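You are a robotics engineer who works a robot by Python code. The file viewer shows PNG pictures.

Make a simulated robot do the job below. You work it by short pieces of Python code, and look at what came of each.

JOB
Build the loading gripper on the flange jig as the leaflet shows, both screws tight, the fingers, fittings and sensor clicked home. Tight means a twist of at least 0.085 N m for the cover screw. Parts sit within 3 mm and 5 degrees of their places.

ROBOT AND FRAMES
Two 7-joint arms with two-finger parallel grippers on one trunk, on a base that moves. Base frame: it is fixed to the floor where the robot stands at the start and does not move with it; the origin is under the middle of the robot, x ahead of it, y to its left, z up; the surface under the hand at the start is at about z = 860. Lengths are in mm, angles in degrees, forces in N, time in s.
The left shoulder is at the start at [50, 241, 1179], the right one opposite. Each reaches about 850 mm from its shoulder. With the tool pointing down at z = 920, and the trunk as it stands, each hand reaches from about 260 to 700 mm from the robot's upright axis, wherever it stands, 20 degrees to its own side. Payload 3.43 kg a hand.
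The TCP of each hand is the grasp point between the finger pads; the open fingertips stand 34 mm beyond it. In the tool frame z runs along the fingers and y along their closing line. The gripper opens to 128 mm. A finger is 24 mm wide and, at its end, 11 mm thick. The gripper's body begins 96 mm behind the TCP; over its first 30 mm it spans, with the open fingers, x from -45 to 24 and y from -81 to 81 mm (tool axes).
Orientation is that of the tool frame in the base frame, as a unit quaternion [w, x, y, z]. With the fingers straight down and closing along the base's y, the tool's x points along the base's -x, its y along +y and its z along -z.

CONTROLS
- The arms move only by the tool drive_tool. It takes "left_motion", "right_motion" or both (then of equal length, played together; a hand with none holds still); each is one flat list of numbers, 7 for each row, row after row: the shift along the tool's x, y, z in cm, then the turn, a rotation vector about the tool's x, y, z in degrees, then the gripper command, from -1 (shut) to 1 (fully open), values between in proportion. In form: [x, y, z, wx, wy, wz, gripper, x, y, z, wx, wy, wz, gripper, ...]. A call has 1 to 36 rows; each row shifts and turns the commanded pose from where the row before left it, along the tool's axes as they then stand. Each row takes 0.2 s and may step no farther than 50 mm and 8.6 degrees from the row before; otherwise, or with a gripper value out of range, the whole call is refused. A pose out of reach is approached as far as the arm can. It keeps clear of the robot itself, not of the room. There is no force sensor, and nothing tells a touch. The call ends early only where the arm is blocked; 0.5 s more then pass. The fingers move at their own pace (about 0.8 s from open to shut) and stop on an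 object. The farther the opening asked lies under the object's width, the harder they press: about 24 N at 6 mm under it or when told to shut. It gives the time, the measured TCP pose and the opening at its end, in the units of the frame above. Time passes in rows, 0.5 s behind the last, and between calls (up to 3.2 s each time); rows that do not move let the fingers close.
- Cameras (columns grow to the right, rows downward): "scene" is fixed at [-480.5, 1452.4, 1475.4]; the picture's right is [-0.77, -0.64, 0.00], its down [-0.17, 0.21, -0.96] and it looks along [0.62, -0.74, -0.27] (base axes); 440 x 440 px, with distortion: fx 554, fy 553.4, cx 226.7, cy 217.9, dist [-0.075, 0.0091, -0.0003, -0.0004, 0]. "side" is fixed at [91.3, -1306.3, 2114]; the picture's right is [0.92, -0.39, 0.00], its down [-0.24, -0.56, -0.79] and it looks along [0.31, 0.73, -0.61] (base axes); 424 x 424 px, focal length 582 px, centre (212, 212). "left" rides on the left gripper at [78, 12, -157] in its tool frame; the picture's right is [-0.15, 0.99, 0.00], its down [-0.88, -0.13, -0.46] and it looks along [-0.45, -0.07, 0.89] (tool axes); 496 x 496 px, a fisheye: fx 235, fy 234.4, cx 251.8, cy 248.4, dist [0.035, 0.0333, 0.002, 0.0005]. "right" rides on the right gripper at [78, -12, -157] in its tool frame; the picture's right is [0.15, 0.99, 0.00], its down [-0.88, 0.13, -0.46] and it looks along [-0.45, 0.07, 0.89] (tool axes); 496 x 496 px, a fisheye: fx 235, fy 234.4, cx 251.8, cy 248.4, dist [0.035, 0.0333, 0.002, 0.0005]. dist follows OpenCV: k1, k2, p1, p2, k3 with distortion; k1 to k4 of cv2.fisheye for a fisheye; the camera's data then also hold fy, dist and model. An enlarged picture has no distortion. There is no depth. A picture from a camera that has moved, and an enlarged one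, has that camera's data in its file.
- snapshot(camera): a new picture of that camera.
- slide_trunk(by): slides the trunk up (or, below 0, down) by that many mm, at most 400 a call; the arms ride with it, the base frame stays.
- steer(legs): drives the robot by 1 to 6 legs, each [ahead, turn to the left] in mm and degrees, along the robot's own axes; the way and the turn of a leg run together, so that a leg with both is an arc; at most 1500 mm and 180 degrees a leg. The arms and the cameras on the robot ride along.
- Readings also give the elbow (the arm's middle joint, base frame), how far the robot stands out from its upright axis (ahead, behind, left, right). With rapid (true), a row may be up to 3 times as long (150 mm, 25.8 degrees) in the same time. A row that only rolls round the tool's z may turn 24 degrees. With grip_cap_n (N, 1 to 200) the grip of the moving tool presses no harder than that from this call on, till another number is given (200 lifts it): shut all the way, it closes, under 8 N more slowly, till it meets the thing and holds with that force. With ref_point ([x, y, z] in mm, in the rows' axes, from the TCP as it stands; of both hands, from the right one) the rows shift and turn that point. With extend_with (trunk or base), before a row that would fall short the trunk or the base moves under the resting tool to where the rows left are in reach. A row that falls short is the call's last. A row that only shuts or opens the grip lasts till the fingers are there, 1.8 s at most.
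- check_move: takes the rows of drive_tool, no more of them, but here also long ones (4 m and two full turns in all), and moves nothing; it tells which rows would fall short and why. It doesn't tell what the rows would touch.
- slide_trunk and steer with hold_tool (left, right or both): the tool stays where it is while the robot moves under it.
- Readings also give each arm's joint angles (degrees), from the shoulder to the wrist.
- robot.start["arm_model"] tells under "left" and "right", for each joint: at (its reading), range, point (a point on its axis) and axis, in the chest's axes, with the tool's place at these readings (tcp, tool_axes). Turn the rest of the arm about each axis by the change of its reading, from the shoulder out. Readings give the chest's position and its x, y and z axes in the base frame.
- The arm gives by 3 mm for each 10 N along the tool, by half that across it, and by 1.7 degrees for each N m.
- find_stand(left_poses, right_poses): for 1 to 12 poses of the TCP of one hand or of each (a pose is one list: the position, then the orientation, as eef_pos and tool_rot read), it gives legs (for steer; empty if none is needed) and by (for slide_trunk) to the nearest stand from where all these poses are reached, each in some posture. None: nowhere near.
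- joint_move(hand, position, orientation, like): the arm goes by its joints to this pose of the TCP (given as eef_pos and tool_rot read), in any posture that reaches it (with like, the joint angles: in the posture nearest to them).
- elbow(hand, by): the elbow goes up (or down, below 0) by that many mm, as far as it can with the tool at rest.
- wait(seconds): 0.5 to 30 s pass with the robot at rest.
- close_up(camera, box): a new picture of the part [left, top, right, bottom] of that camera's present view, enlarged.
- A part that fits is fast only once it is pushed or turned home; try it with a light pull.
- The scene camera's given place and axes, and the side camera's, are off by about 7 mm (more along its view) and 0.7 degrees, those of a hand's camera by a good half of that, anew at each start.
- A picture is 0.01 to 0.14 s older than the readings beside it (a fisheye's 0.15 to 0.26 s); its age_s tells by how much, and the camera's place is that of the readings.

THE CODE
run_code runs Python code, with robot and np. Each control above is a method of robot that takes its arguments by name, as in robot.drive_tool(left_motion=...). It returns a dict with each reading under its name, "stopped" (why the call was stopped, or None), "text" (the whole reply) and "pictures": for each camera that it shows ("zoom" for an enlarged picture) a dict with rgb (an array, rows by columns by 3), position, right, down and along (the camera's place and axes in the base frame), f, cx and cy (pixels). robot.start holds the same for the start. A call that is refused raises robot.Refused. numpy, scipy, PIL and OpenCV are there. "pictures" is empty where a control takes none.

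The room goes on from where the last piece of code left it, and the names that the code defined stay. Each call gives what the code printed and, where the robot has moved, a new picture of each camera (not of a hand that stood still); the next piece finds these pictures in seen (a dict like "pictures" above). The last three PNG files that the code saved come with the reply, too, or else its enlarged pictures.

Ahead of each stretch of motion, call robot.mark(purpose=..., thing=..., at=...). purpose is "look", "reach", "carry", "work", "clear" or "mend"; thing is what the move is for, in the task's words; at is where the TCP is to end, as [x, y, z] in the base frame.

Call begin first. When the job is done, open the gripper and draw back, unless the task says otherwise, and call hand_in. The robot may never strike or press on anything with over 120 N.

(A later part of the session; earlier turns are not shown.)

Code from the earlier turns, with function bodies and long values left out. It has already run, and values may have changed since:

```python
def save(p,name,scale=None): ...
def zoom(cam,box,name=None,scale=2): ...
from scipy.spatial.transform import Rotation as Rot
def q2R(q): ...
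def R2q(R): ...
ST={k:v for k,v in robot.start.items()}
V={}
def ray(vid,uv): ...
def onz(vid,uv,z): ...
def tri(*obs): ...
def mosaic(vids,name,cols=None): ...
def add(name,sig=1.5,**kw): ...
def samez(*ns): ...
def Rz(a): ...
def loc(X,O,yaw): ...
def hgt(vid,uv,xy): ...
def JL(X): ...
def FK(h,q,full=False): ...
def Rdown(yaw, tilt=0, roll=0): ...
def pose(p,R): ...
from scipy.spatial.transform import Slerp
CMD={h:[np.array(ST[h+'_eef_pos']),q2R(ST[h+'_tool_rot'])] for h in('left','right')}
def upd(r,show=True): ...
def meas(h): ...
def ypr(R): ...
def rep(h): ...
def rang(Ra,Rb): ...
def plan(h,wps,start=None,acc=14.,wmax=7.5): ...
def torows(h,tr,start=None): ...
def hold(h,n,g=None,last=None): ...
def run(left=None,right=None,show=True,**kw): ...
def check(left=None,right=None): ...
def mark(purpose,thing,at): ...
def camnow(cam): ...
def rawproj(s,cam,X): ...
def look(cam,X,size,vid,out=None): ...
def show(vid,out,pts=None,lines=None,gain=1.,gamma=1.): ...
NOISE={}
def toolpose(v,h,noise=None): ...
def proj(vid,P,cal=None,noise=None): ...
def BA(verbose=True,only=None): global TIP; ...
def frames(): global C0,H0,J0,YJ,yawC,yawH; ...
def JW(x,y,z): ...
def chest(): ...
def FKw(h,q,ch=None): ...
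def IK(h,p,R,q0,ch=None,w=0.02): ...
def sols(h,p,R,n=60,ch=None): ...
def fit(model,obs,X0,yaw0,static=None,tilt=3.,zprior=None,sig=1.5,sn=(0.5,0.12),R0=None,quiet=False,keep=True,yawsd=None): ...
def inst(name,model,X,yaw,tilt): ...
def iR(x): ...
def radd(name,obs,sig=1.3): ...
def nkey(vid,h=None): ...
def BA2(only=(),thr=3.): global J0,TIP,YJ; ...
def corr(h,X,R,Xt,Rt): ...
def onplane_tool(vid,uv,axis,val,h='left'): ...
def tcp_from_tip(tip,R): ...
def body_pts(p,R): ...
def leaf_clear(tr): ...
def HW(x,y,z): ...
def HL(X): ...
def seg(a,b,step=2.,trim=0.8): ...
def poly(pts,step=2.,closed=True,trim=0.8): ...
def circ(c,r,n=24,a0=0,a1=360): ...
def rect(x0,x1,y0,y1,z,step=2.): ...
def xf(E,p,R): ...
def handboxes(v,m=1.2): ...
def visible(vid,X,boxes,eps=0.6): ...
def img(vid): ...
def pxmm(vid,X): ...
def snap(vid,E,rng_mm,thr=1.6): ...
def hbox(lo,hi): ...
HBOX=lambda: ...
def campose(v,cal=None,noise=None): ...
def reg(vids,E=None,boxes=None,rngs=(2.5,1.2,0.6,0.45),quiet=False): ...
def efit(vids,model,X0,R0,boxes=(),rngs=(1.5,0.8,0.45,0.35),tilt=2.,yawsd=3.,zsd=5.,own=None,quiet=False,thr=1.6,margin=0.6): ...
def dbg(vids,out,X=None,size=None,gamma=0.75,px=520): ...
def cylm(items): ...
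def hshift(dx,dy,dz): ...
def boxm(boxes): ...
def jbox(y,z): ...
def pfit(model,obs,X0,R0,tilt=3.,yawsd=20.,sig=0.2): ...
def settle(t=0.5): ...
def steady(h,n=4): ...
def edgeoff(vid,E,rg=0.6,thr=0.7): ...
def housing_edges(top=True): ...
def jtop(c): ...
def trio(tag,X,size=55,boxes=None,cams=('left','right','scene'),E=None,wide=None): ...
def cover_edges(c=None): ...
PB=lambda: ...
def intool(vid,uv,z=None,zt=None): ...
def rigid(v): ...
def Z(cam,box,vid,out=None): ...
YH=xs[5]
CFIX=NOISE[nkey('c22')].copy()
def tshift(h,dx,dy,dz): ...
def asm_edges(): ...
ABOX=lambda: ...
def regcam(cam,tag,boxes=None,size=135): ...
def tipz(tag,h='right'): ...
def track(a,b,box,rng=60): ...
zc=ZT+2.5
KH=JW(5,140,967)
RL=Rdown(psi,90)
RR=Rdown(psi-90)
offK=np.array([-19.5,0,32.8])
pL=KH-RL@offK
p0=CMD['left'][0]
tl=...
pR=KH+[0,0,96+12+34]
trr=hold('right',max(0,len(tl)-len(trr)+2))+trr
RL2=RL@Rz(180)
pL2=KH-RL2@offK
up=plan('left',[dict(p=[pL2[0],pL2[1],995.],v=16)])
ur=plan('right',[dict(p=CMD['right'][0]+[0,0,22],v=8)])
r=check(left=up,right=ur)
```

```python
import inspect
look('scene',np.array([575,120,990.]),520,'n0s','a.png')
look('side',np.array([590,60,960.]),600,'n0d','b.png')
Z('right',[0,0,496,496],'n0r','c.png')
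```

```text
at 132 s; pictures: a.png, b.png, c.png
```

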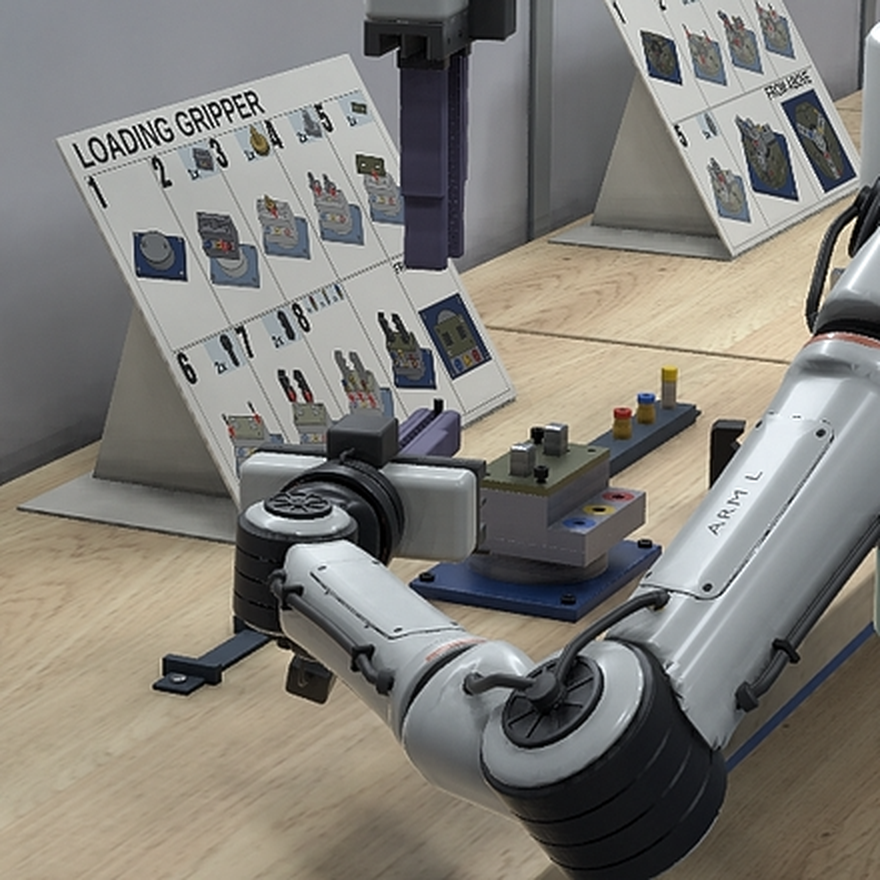

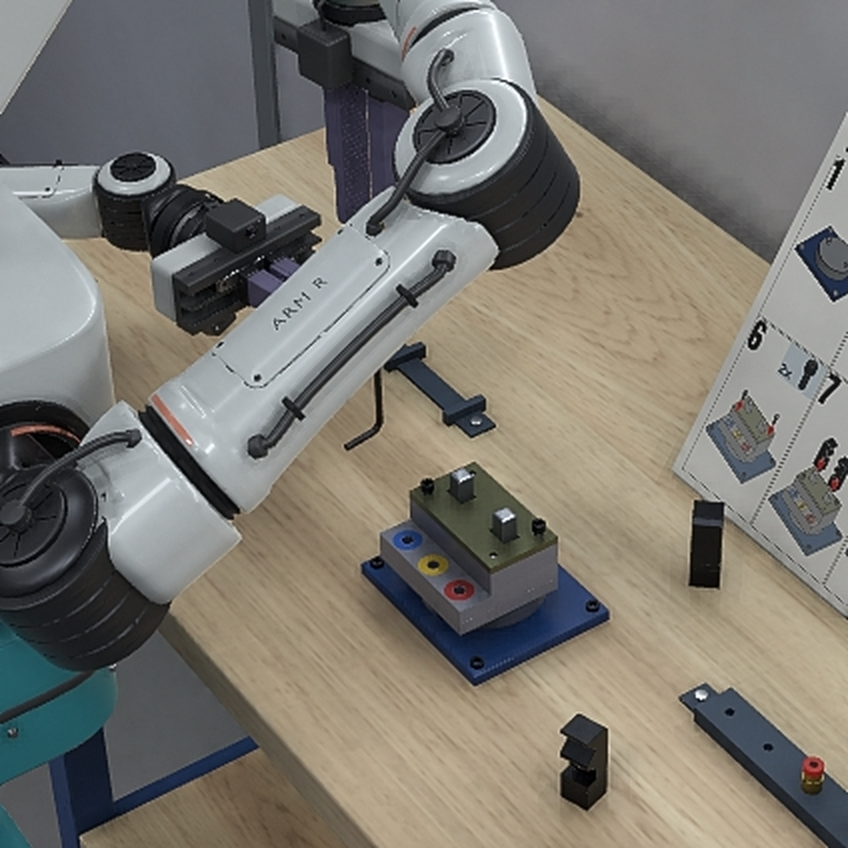

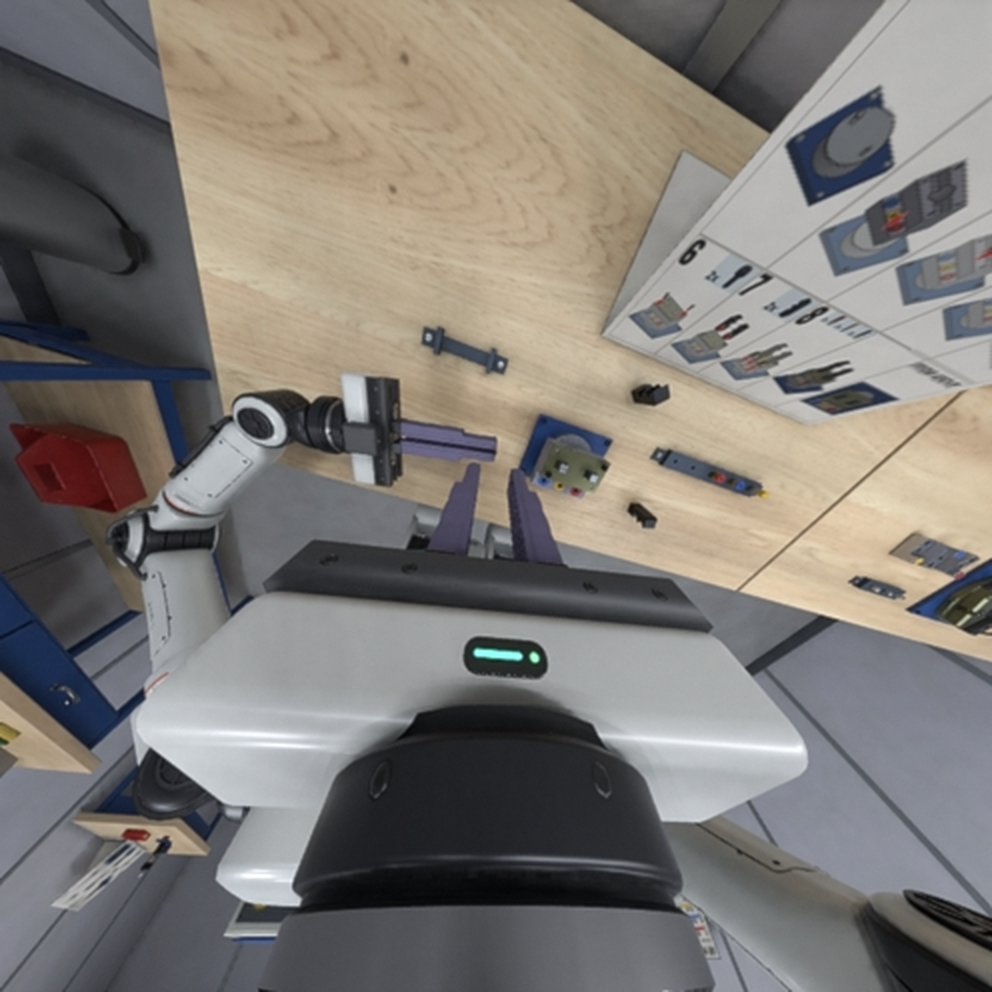

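```python
p0,R0=CMD['left']
angs=np.cumsum([10,19,23,23.5,23.5,23.5,23,19,11,4.5]); angs=angs/angs[-1]*180
trL=[(p0,R0@Rz(-a),0.) for a in angs]
print(np.diff(np.r_[0,angs]))
# clearance of camera and body to bench on the way
for p,R,g in trL:
    B=np.array([[105,12,-157],[105,35,-157],[105,-15,-157],[0,72,-120],[0,-72,-120],[-45,0,-120],[73.5,-34,33],[76,0,33]])@R.T+p
    print(B[:,2].min().round(), B[-2:,2].max().round(),end=' | ')
r=check(left=trL)
if 'every row' in r['text']:
    mark('mend','hex key',p0)
    run(left=trL)
    steady('left')
    K0=CMD['left'][0]+CMD['left'][1]@(offK+[46,0,0]); print(K0)
    look('scene',K0,170,'k1c','a.png'); look('right',K0,170,'k1r','b.png'); look('left',K0,170,'k1l','c.png')
```

```text
[10.  19.  23.  23.5 23.5 23.5 23.  19.  11.   4.5]
886.0 929.0 | 886.0 947.0 | 903.0 977.0 | 925.0 1010.0 | 924.0 1040.0 | 934.0 1063.0 | 954.0 1075.0 | 952.0 1075.0 | 950.0 1071.0 | 950.0 1071.0 | 10 rows: every row is in reach
code16:61: UserWarning: Gimbal lock detected. Setting third angle to zero since it is not possible to uniquely determine all angles.
  for h in T: rep(h)
left t 133.9 p [564.9 145.8 995.1] ypr [112.26 -90.     0.  ] w 4.7 meas-cmd [-0.08 -2.    0.1 ] [-0.    0.   -0.18] q [23.0, 53.2, -41.6, 110.7, 143.4, -39.9, 90.8]
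steady after 1 [ 564.9  145.9  994.8  175.2  -10.8 1178.5 -350.    51. ]
[ 577.5   117.48 1021.5 ]
at 134 s; pictures: scene, left, side, a.png, b.png, c.png
```

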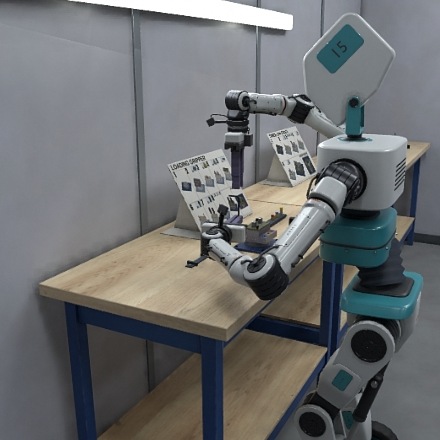

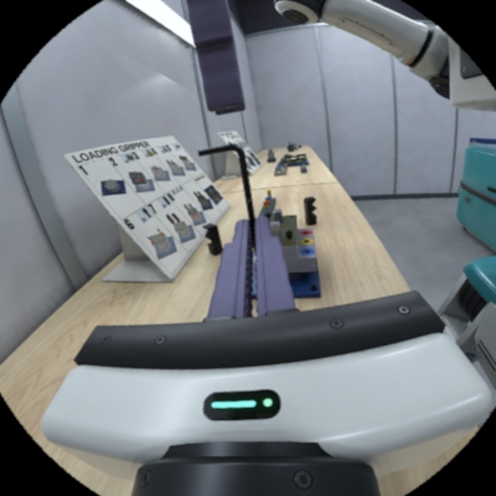

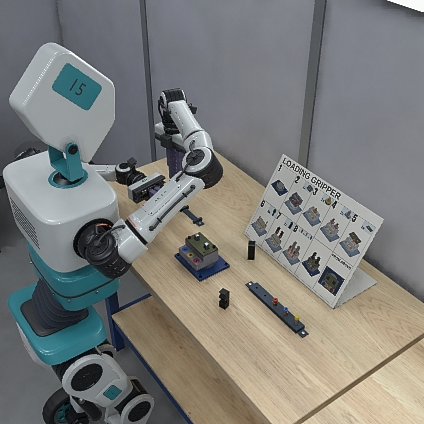

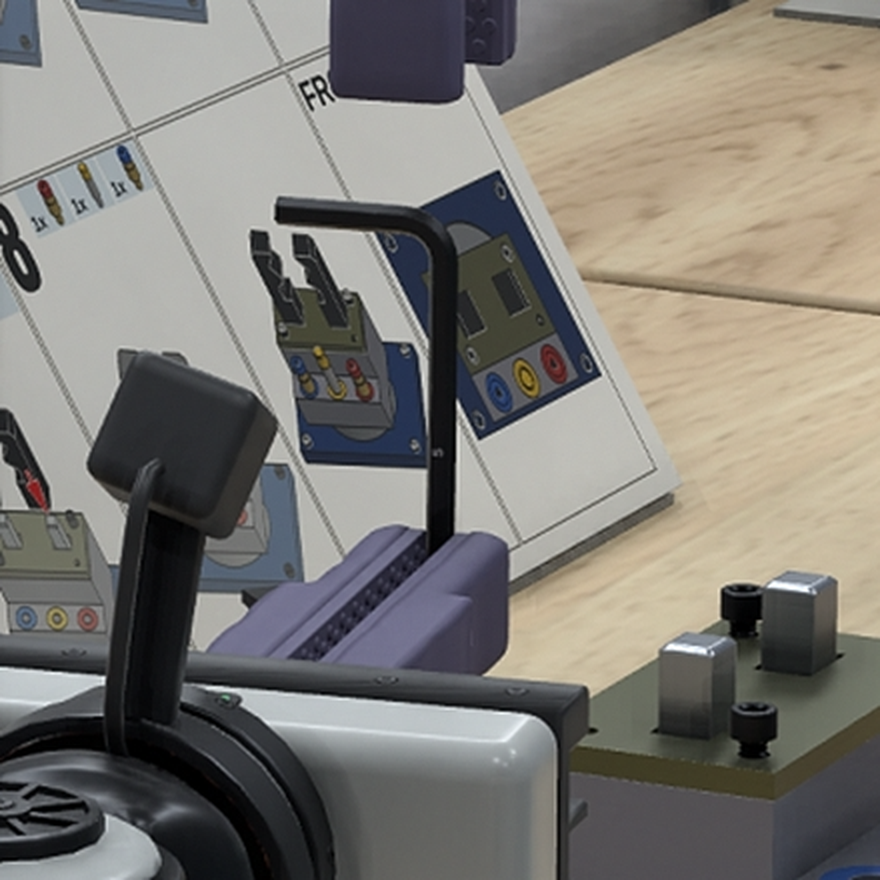

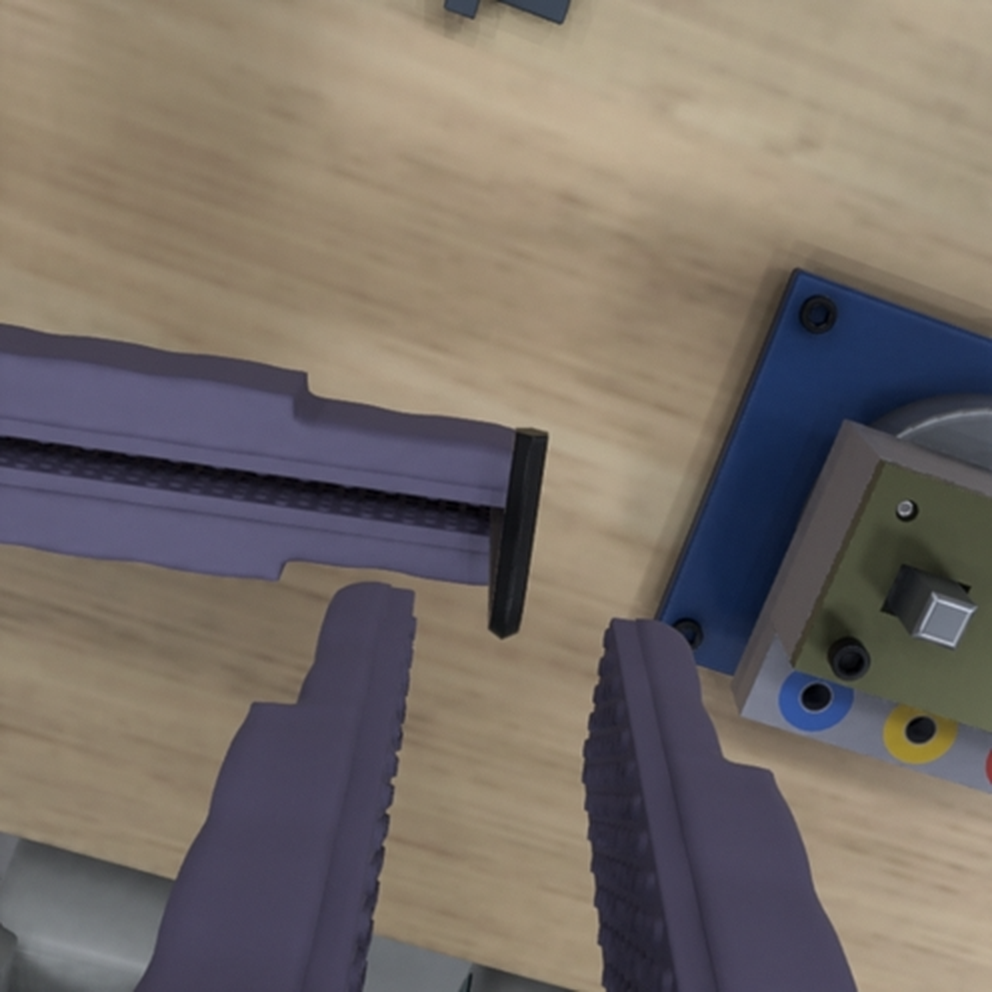

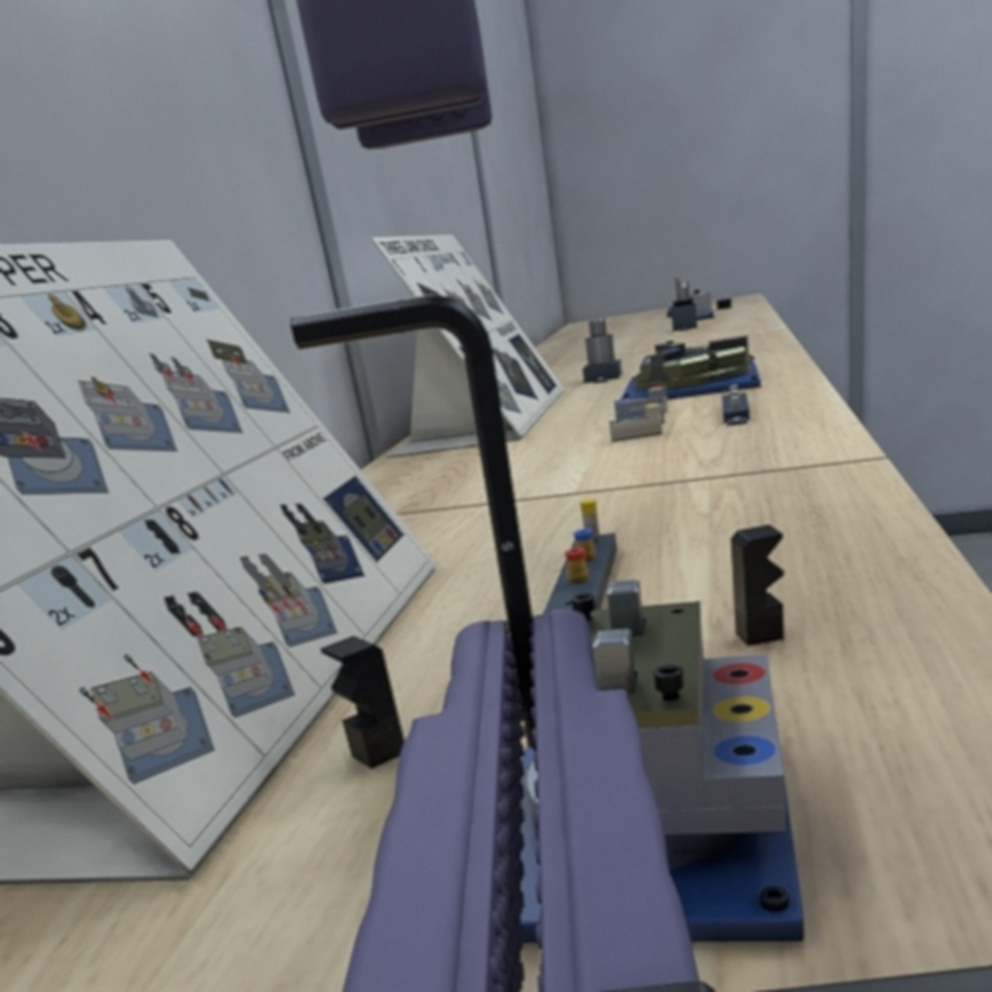

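```python
KL=93.; KS=33.6; KRAD=2.85
def keym(c,z0=1.,z1=82.):
    E=[]
    a=np.radians(np.arange(6)*60.)
    C=np.stack([KRAD*np.cos(a),KRAD*np.sin(a)],1)
    d=c[:2]/np.linalg.norm(c[:2]); s=C@np.array([-d[1],d[0]])
    for i in (s.argmax(),s.argmin()): E.append(seg((*C[i],z0),(*C[i],z1),1.5))
    # short arm along +x : corners along z
    d=np.array([c[2]-KL,c[1]]); d=d/np.linalg.norm(d); s=C@np.array([-d[1],d[0]])
    for i in (s.argmax(),s.argmin()): E.append(seg((11,C[i][1],KL+C[i][0]),(KS-1,C[i][1],KL+C[i][0]),1.0))
    return np.vstack(E)
NOISE[nkey('k1c')]=CFIX.copy()
regcam('right','k1'); regcam('left','k1')
dbg(['rk1','lk1'],'a.png')
pl,Rl=CMD['left']; tip0=pl+Rl@offK; RK0=Rz(YH+10)
show('k1l','b.png',pts=[tip0+RK0@np.array(x) for x in [(0,0,93),(KS,0,93),(0,0,50)]])
show('k1c','c.png',pts=[tip0+RK0@np.array(x) for x in [(0,0,93),(KS,0,93),(0,0,50)]])
```

```text
reg ['rk1'] [ 1.5   0.76  0.68  0.11 -0.09  0.07] n 459 med mm 0.065
reg ['lk1'] [-1.06  2.06 -0.46 -0.14  0.05  0.08] n 343 med mm 0.096
at 134 s; pictures: a.png, b.png, c.png
```

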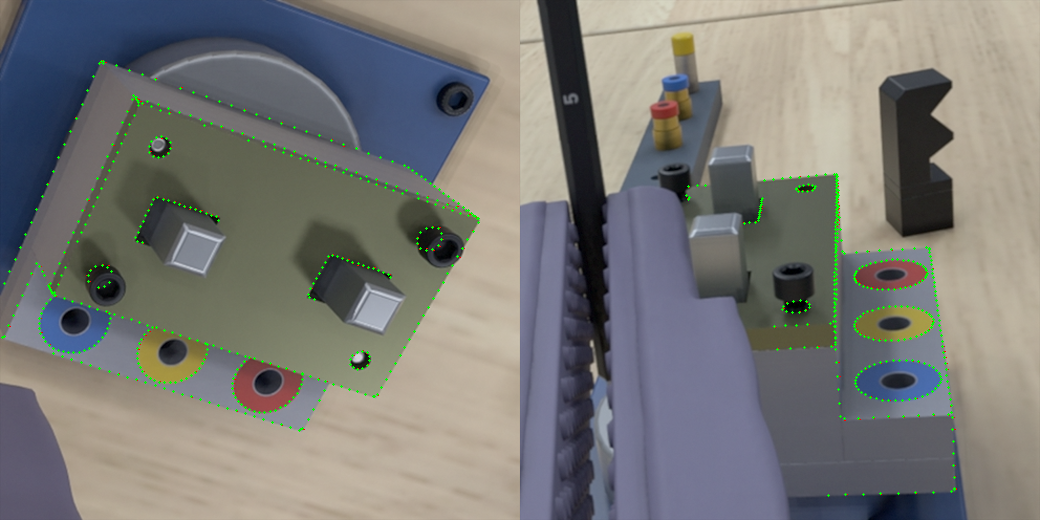

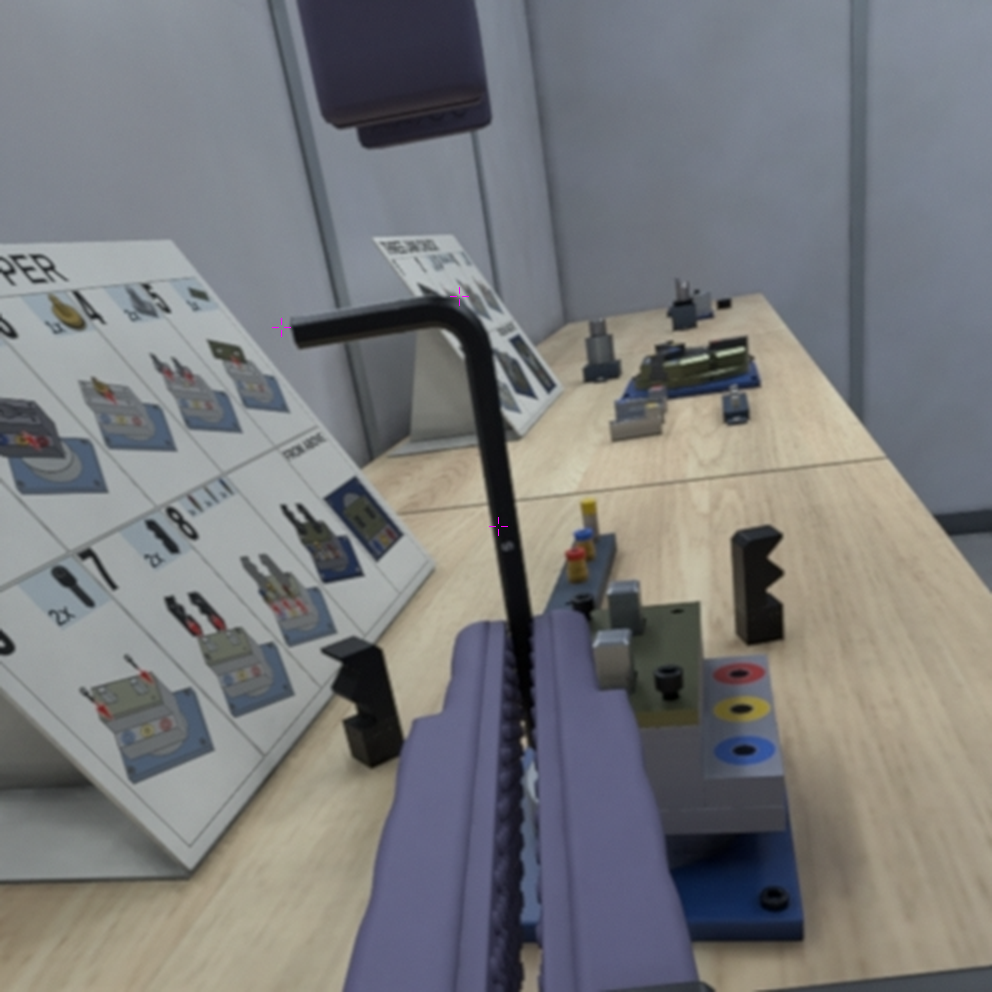

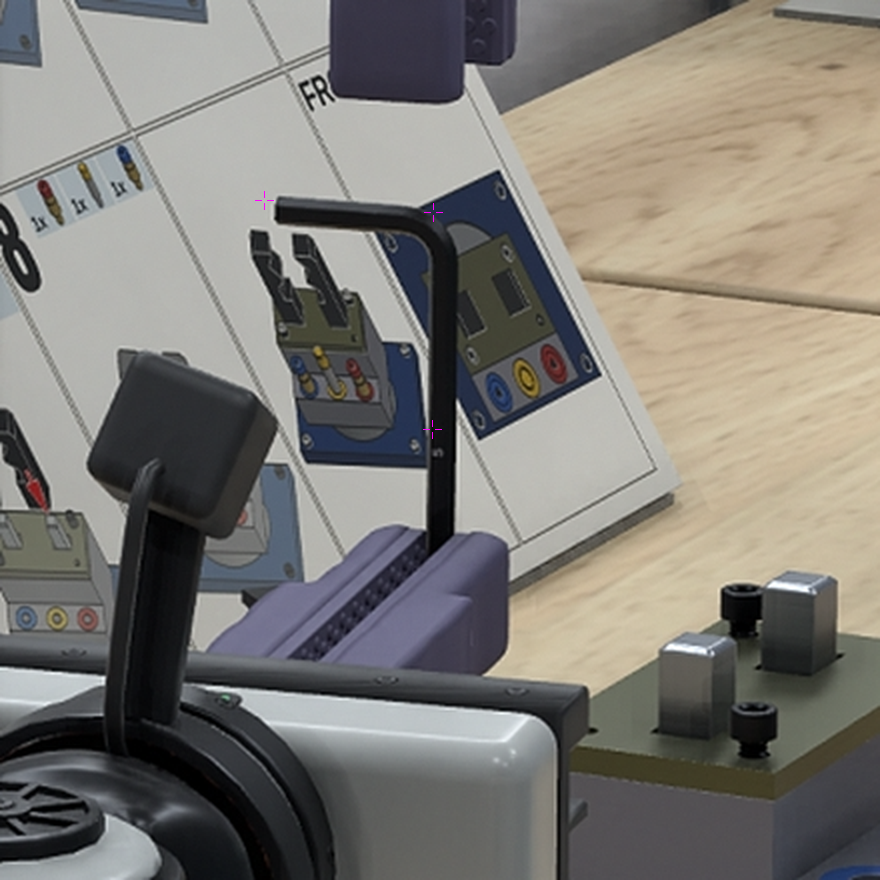

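```python
Kc=tip0+[0,0,62]
look('scene',Kc,85,'k1c2'); look('left',Kc,90,'k1l2'); look('right',tip0+[12,5,80],70,'k1r2'); look('side',Kc,120,'k1s2','c.png')
E1=tri(('k1c',(277,209)),('k1l',(296,334)),('k1r',(532,432))); print(E1, (E1[0]-tip0)@RK0)
KS=32.5;KL=91.8
pk,Rk=efit(['k1c2','k1l2','k1r2'],keym,tip0+RK0@[-1.2,0,0],RK0,yawsd=6.)
print((pk-tip0)@RK0, Rot.from_matrix(RK0.T@Rk).as_euler('ZYX',degrees=True))
dbg(['k1c2','k1l2','k1r2'],'a.png')
```

```text
(array([ 607.06,  128.7 , 1066.96]), [0.07, 0.16, 0.17]) [31.61 -0.91 91.46]
efit [577.18 116.15 974.79] H frame [  4.4  138.97  44.21] dyaw,pitch,roll [11.19 -0.52  0.24] sd [0.1  0.09 0.05 0.09 0.1  0.17] n [106, 108, 107] med 0.122
[-0.81 -1.11 -0.71] [ 1.19 -0.52  0.24]
at 134 s; pictures: c.png, a.png
```

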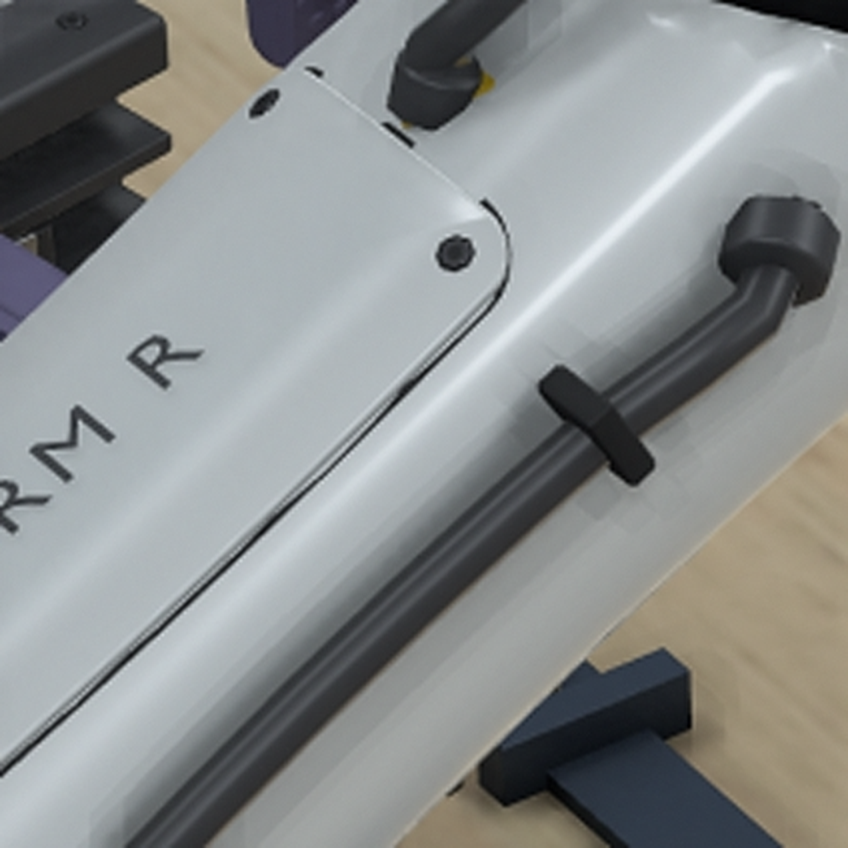

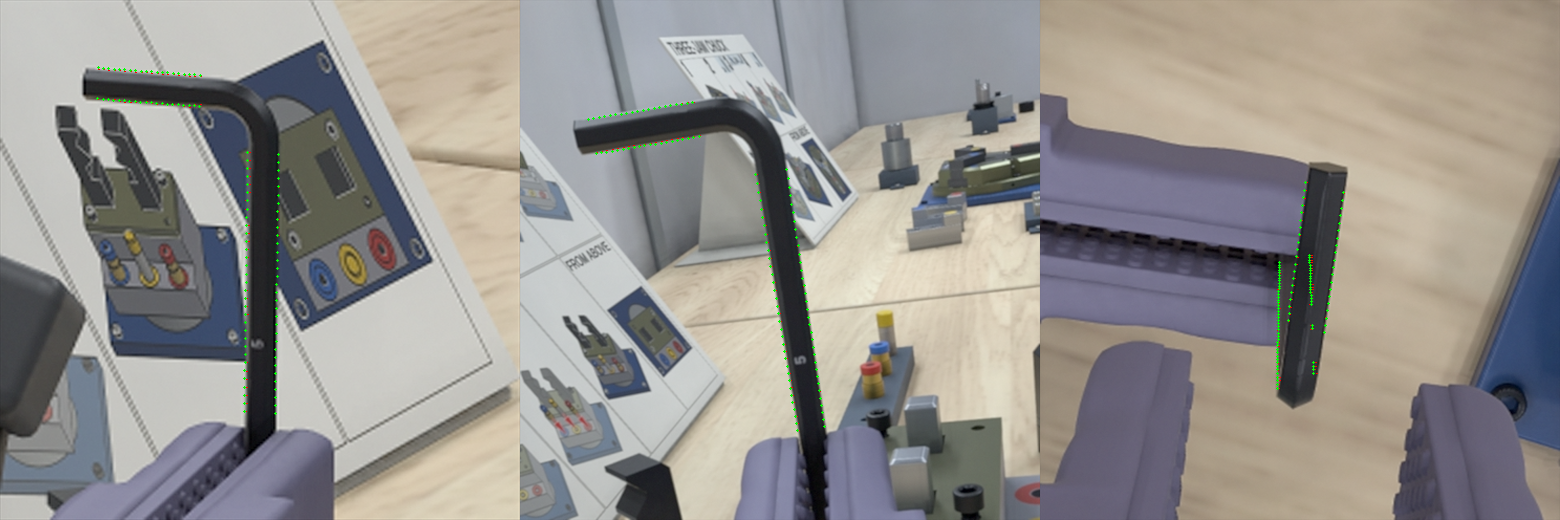

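```python
def rollrows(p,R,ang,g,wmax=23.5,acc=9.):
    A=abs(ang)
    for n in range(1,60):
        w=np.minimum(np.minimum((np.arange(n)+1)*acc,(n-np.arange(n)-0.45)*acc),wmax)
        if w.sum()>=A: break
    a=np.cumsum(w)/w.sum()*ang
    return [(p,R@Rz(x),g) for x in a]
tp,tR=toolpose(V['rk1'],'right'); print('true-cmd',tp-CMD['right'][0],np.degrees(Rot.from_matrix(tR@CMD['right'][1].T).as_rotvec()))
OV=52.
RKT=np.diag([-1.,1,-1])       # key frame in right tool frame
Rt=Rk@RKT; pt=pk+Rk[:,2]*(OV+34)
print(pt,ypr(Rt))
p0,R0=CMD['right']
t1=rollrows(p0,R0,-180,26.)
t2=plan('right',[dict(p=pt+Rk[:,2]*42,R=Rt,g=20,v=30,r=8),dict(p=pt,g=13,v=22)],start=(t1[-1][0],t1[-1][1]))
r=check(right=t1+t2)
if 'every row' in r['text']:
    mark('reach','hex key',pt)
    run(right=t1+t2); steady('right')
    NOISE[('scene',ST['time_s'])]=CFIX.copy()
    Kc=pk+[0,0,68]
    look('scene',Kc,100,'k2c','a.png'); look('left',Kc,105,'k2l','b.png'); look('right',pk+[0,0,50],70,'k2r','c.png')
```

```text
true-cmd [ 2.99  0.75 -0.5 ] [-0.17 -0.14  0.21]
[ 576.6   115.5  1060.79] [23.63  0.52  0.24]
15 rows: every row is in reach
right t 138.4 p [ 577.9  116.5 1059.7] ypr [23.43  0.52  0.24] w 13.5 meas-cmd [ 1.3   1.   -1.09] [-0.    0.01 -0.21] q [106.0, 7.0, -88.1, 85.9, -74.7, 94.5, -110.4]
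steady after 1 [ 577.9  116.6 1059.7  175.2  -10.8 1178.3 -350.    51. ]
at 139 s; pictures: scene, right, left, side, a.png, b.png, c.png
```

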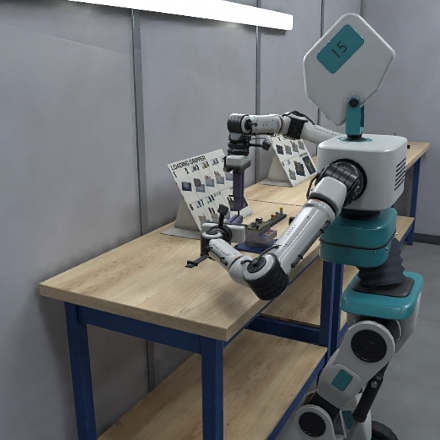

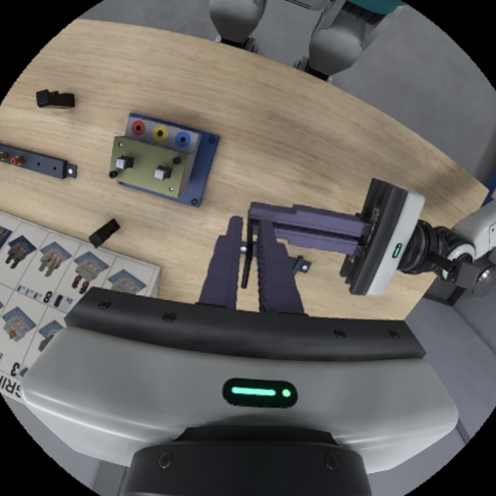

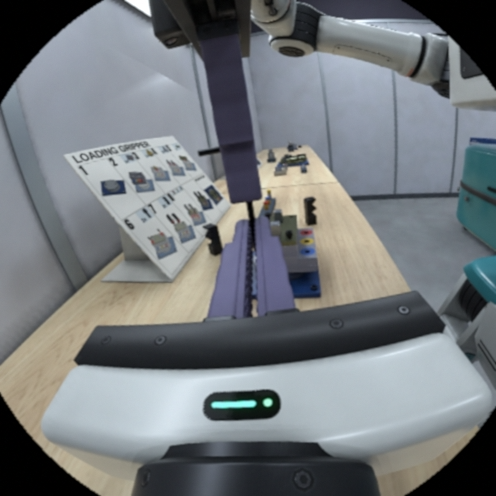

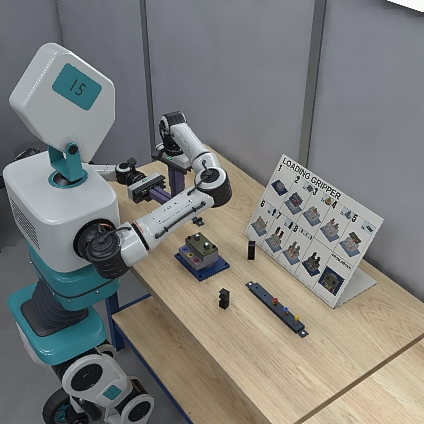

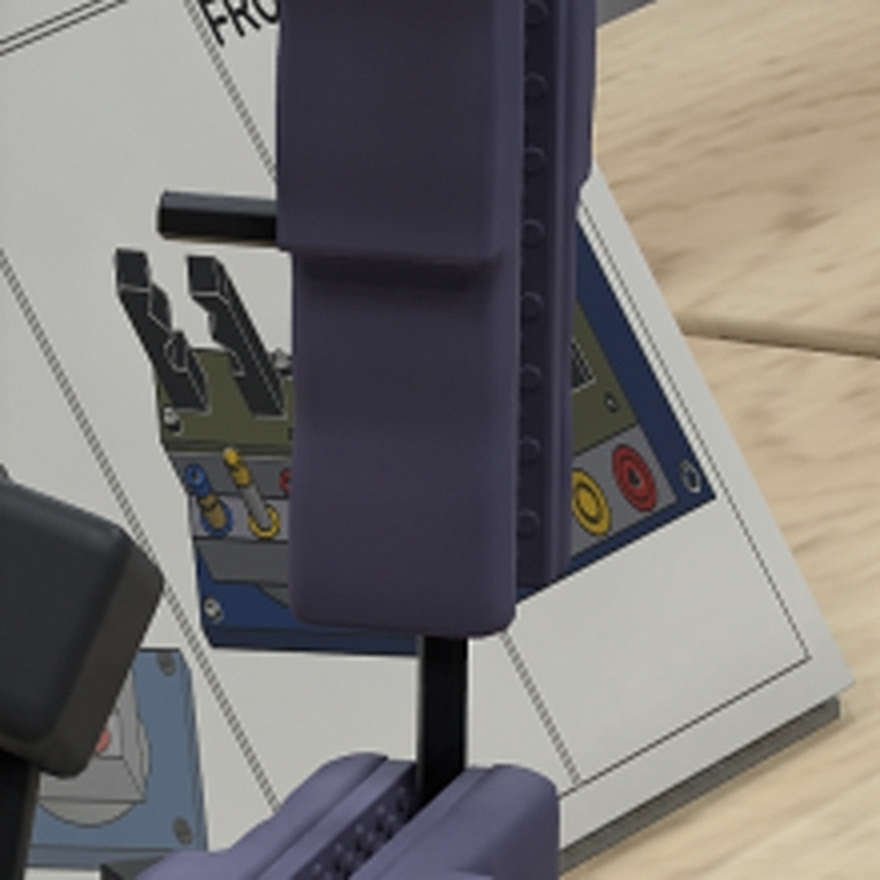

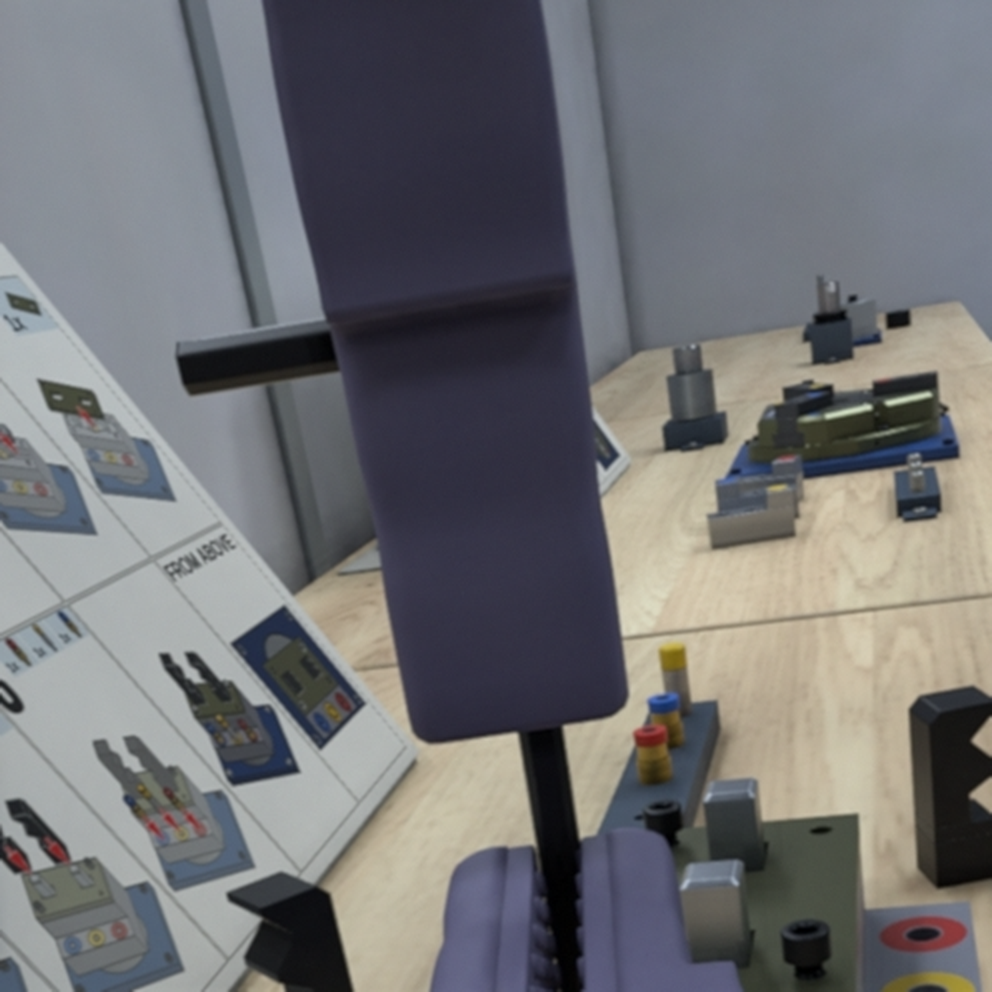

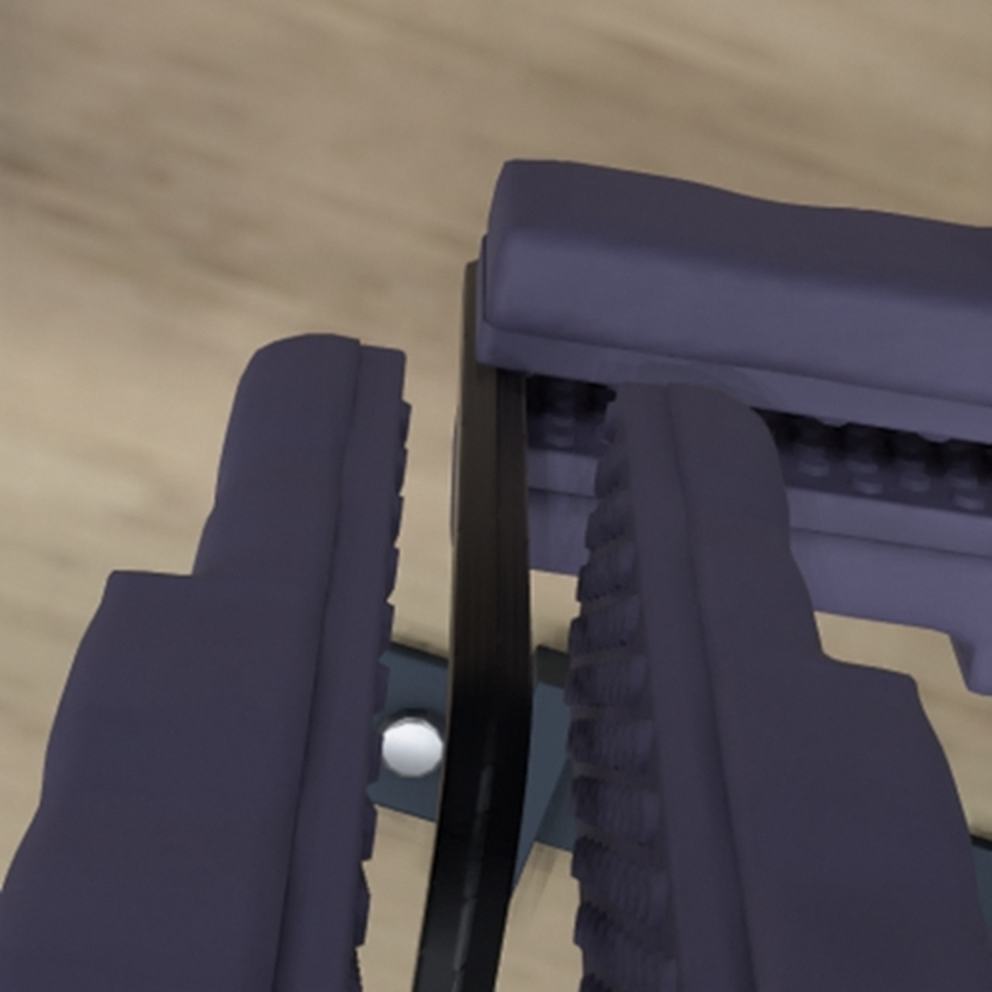

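```python
regcam('right','k2'); regcam('left','k2')
tp,tR=toolpose(V['rk2'],'right'); print('true-cmd',tp-CMD['right'][0],np.degrees(Rot.from_matrix(tR@CMD['right'][1].T).as_rotvec()))
print('key in right tool (world chain): tip',(pk-tp)@tR,'corner',(pk+Rk[:,2]*KL-tp)@tR)
def edges_along(vid,p,R,x,y,zs,rg=2.5):
    E=np.array([[*(p+R@[x,y,z]),*R[:,2]] for z in zs]); ok,q,n=snap(vid,E,rg); out=[]
    for uv in q:
        c,d=ray(vid,uv); c=(c-p)@R; d=d@R; out.append(c+d*(y-c[1])/d[1])
    return np.array(out),ok
p,R=CMD['right']
print('left cam in right tool',(campose(V['k2l'])[0]-p)@R,'scene',(campose(V['k2c'])[0]-p)@R)
look('left',pk+[0,0,105],150,'k2l2','a.png')
zs=np.arange(30,-1,-3.)
a,_=edges_along('k2l',p,R,12,6.5+8,zs); b,_=edges_along('k2l',p,R,-12,6.5+8,zs)
print(np.c_[zs,a[:,0],b[:,0],(a[:,0]+b[:,0])/2])
zs=np.arange(-8,-70,-6.)
a,_=edges_along('k2l2',p,R,12,6.5+14,zs); b,_=edges_along('k2l2',p,R,-12,6.5+14,zs)
print(np.c_[zs,a[:,0],b[:,0],(a[:,0]+b[:,0])/2])
zs=np.arange(41,53,2.)
a,_=edges_along('k2l',p,R,2.8,0,zs,1.5); b,_=edges_along('k2l',p,R,-2.8,0,zs,1.5)
print(np.c_[zs,a[:,0],b[:,0],(a[:,0]+b[:,0])/2])
print('key in cmd frame',(pk-p)@R,(pk+Rk[:,2]*KL-p)@R)
```

```text
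reg ['rk2'] [-0.05  0.26  0.31 -0.06  0.31  0.06] n 531 med mm 0.075
reg ['lk2'] [-1.03  2.11 -0.51 -0.15  0.03  0.  ] n 342 med mm 0.093
true-cmd [ 1.05  0.9  -0.41] [-0.03  0.28 -0.15]
key in right tool (world chain): tip [ 0.92 -0.53 85.58] corner [ 1.35 -0.4  -6.22]
left cam in right tool [  6.71 189.96 -11.35] scene [ 424.24 1656.67 -411.59]
[[ 30.    11.11 -14.12  -1.5 ]
 [ 27.    11.09 -14.12  -1.52]
 [ 24.    11.11 -14.12  -1.5 ]
 [ 21.    11.11 -14.12  -1.51]
 [ 18.    11.02 -14.03  -1.51]
 [ 15.    10.86 -13.86  -1.5 ]
 [ 12.    10.72 -13.89  -1.59]
 [  9.    11.41 -13.57  -1.08]
 [  6.    11.94 -14.    -1.03]
 [  3.    11.11 -14.06  -1.48]
 [  0.    11.12 -14.12  -1.5 ]]
[[ -8.    10.98 -12.93  -0.98]
 [-14.    11.   -13.94  -1.47]
 [-20.    11.25 -14.24  -1.5 ]
 [-26.    11.23 -14.27  -1.52]
 [-32.    11.08 -14.12  -1.52]
 [-38.    11.02 -13.95  -1.47]
 [-44.    11.22 -14.26  -1.52]
 [-50.    11.22 -14.26  -1.52]
 [-56.    11.03 -14.16  -1.57]
 [-62.    11.1  -13.95  -1.43]
 [-68.    10.9  -14.18  -1.64]]
[[41.    2.71 -2.69  0.01]
 [43.    2.68 -2.68 -0.  ]
 [45.    2.68 -2.72 -0.02]
 [47.    2.71 -2.68  0.01]
 [49.    2.73 -2.66  0.03]
 [51.    2.72 -2.68  0.02]]
key in cmd frame [ 0.  0. 86.] [ 0.   0.  -5.8]
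at 139 s; pictures: a.png
```

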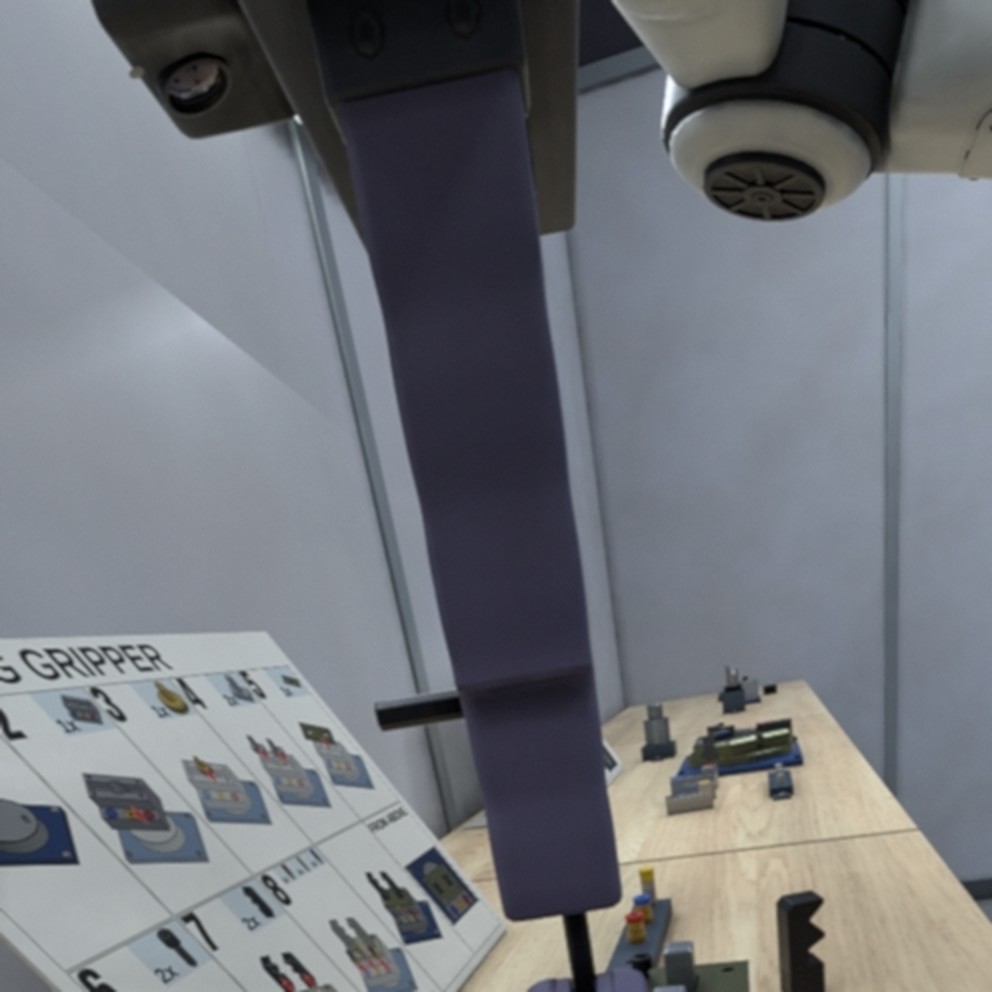

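```python
def key_y(vid,x0,zs,rg=1.5):
    p,R=toolpose(V[vid],'right'); out=[]
    # silhouettes seen from +x side: corners at (x0+-1.44, +-2.47)
    for s,dx in((1,1.43),(-1,-1.43)):
        E=np.array([[*(p+R@[x0+dx,s*2.47,z]),*R[:,2]] for z in zs]); ok,q,n=snap(vid,E,rg); o=[]
        for uv in q:
            c,d=ray(vid,uv); c=(c-p)@R; d=d@R; o.append((c+d*(x0+dx-c[0])/d[0])[1])
        out.append(o)
    out=np.array(out); return np.c_[zs,out.T,out.mean(0)]
print(key_y('k2r',1.5,np.arange(4,52,5.)))
p,R=toolpose(V['k2r'],'right')
show('k2r','a.png',lines=[[p+R@[1.5+dx,s*2.47,z] for z in (0,86)] for s,dx in((1,1.43),(-1,-1.43))]+[[p+R@[12,s*6.75,z] for z in (-30,34)] for s in(1,-1)],gamma=0.7)
```

```text
[[ 4.    2.25 -2.36 -0.05]
 [ 9.    2.23 -2.32 -0.05]
 [14.    2.23 -2.63 -0.2 ]
 [19.    2.23 -2.6  -0.18]
 [24.    2.19 -2.65 -0.23]
 [29.    2.13 -2.42 -0.14]
 [34.    1.95 -3.03 -0.54]
 [39.    2.07 -3.03 -0.48]
 [44.    2.29 -2.46 -0.09]
 [49.    2.19 -2.43 -0.12]]
at 139 s; pictures: a.png
```

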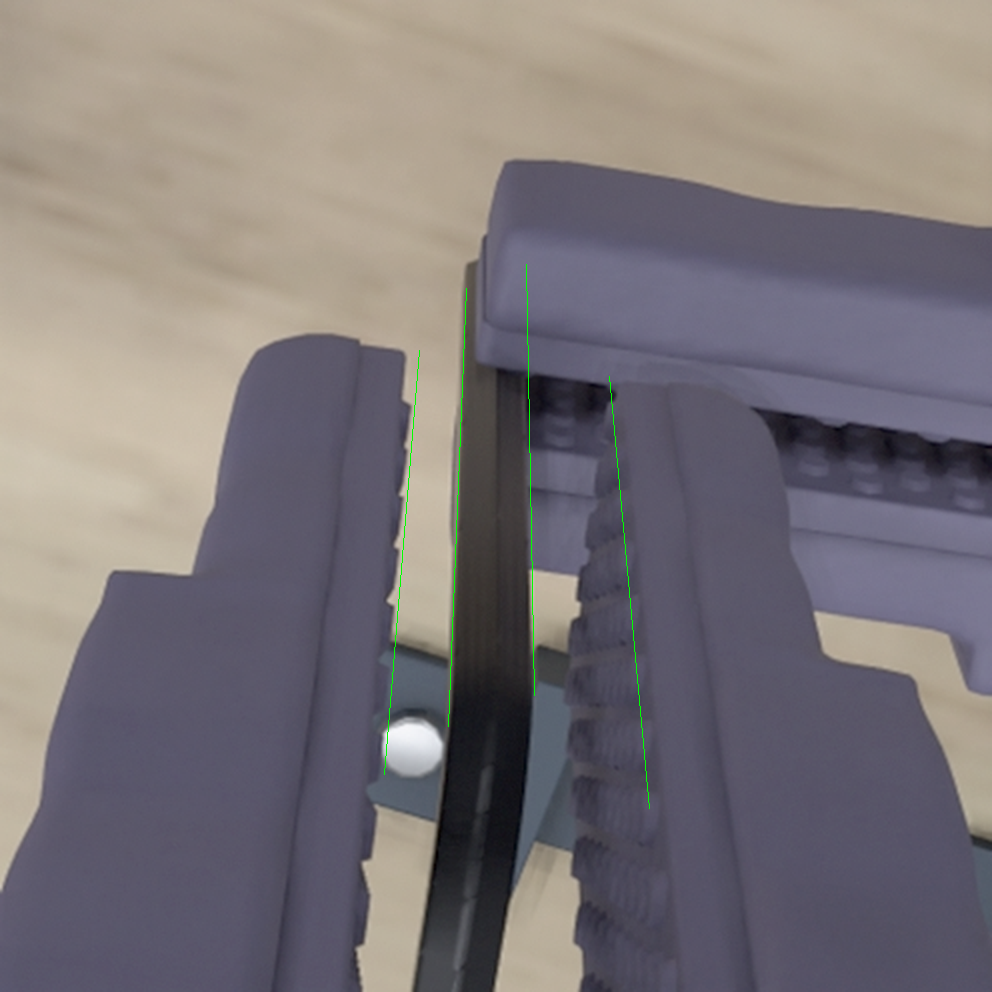

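```python
p1=tshift('right',1.45,-0.1,0)
mark('reach','hex key',p1)
run(right=[(p1,CMD['right'][1],13.)]*2)
def fing_key(tag,w):
    NOISE[('left',ST['time_s'])]=NOISE[nkey('lk2')].copy()
    look('left',pk+[0,0,68],105,tag); NOISE[nkey(tag)]=NOISE[nkey('lk2')].copy()
    p,R=CMD['right']; zs=np.arange(30,17,-3.)
    a,_=edges_along(tag,p,R,12.5,w/2+8,zs,2.); b,_=edges_along(tag,p,R,-12.5,w/2+8,zs,2.); f=np.median((a[:,0]+b[:,0])/2)
    zs=np.arange(41,53,2.)
    a,_=edges_along(tag,p,R,2.7,0,zs,1.2); b,_=edges_along(tag,p,R,-2.7,0,zs,1.2); k=np.median((a[:,0]+b[:,0])/2)
    print('finger',f.round(2),'key',k.round(2),'key-finger',(k-f).round(2)); return k-f
e=fing_key('k3l',13.5)
if abs(e)<0.25:
    run(right=hold('right',2,g=0.),grip_cap_n=200)
    fing_key('k4l',4.5); show('k4l','a.png'); print(ST['left_grip_width'])
    look('right',pk+[0,0,50],70,'k4r','b.png')
```

```text
right t 139.4 p [ 576.8  115.7 1059.3] ypr [23.43  0.54  0.36] w 13.5 meas-cmd [ 1.49  0.87 -1.48] [ 0.11  0.03 -0.21] q [106.0, 7.1, -88.0, 86.2, -74.7, 94.5, -110.3]
finger -1.95 key -1.19 key-finger 0.76
at 139 s; pictures: scene, side, 535_zoom.png
```

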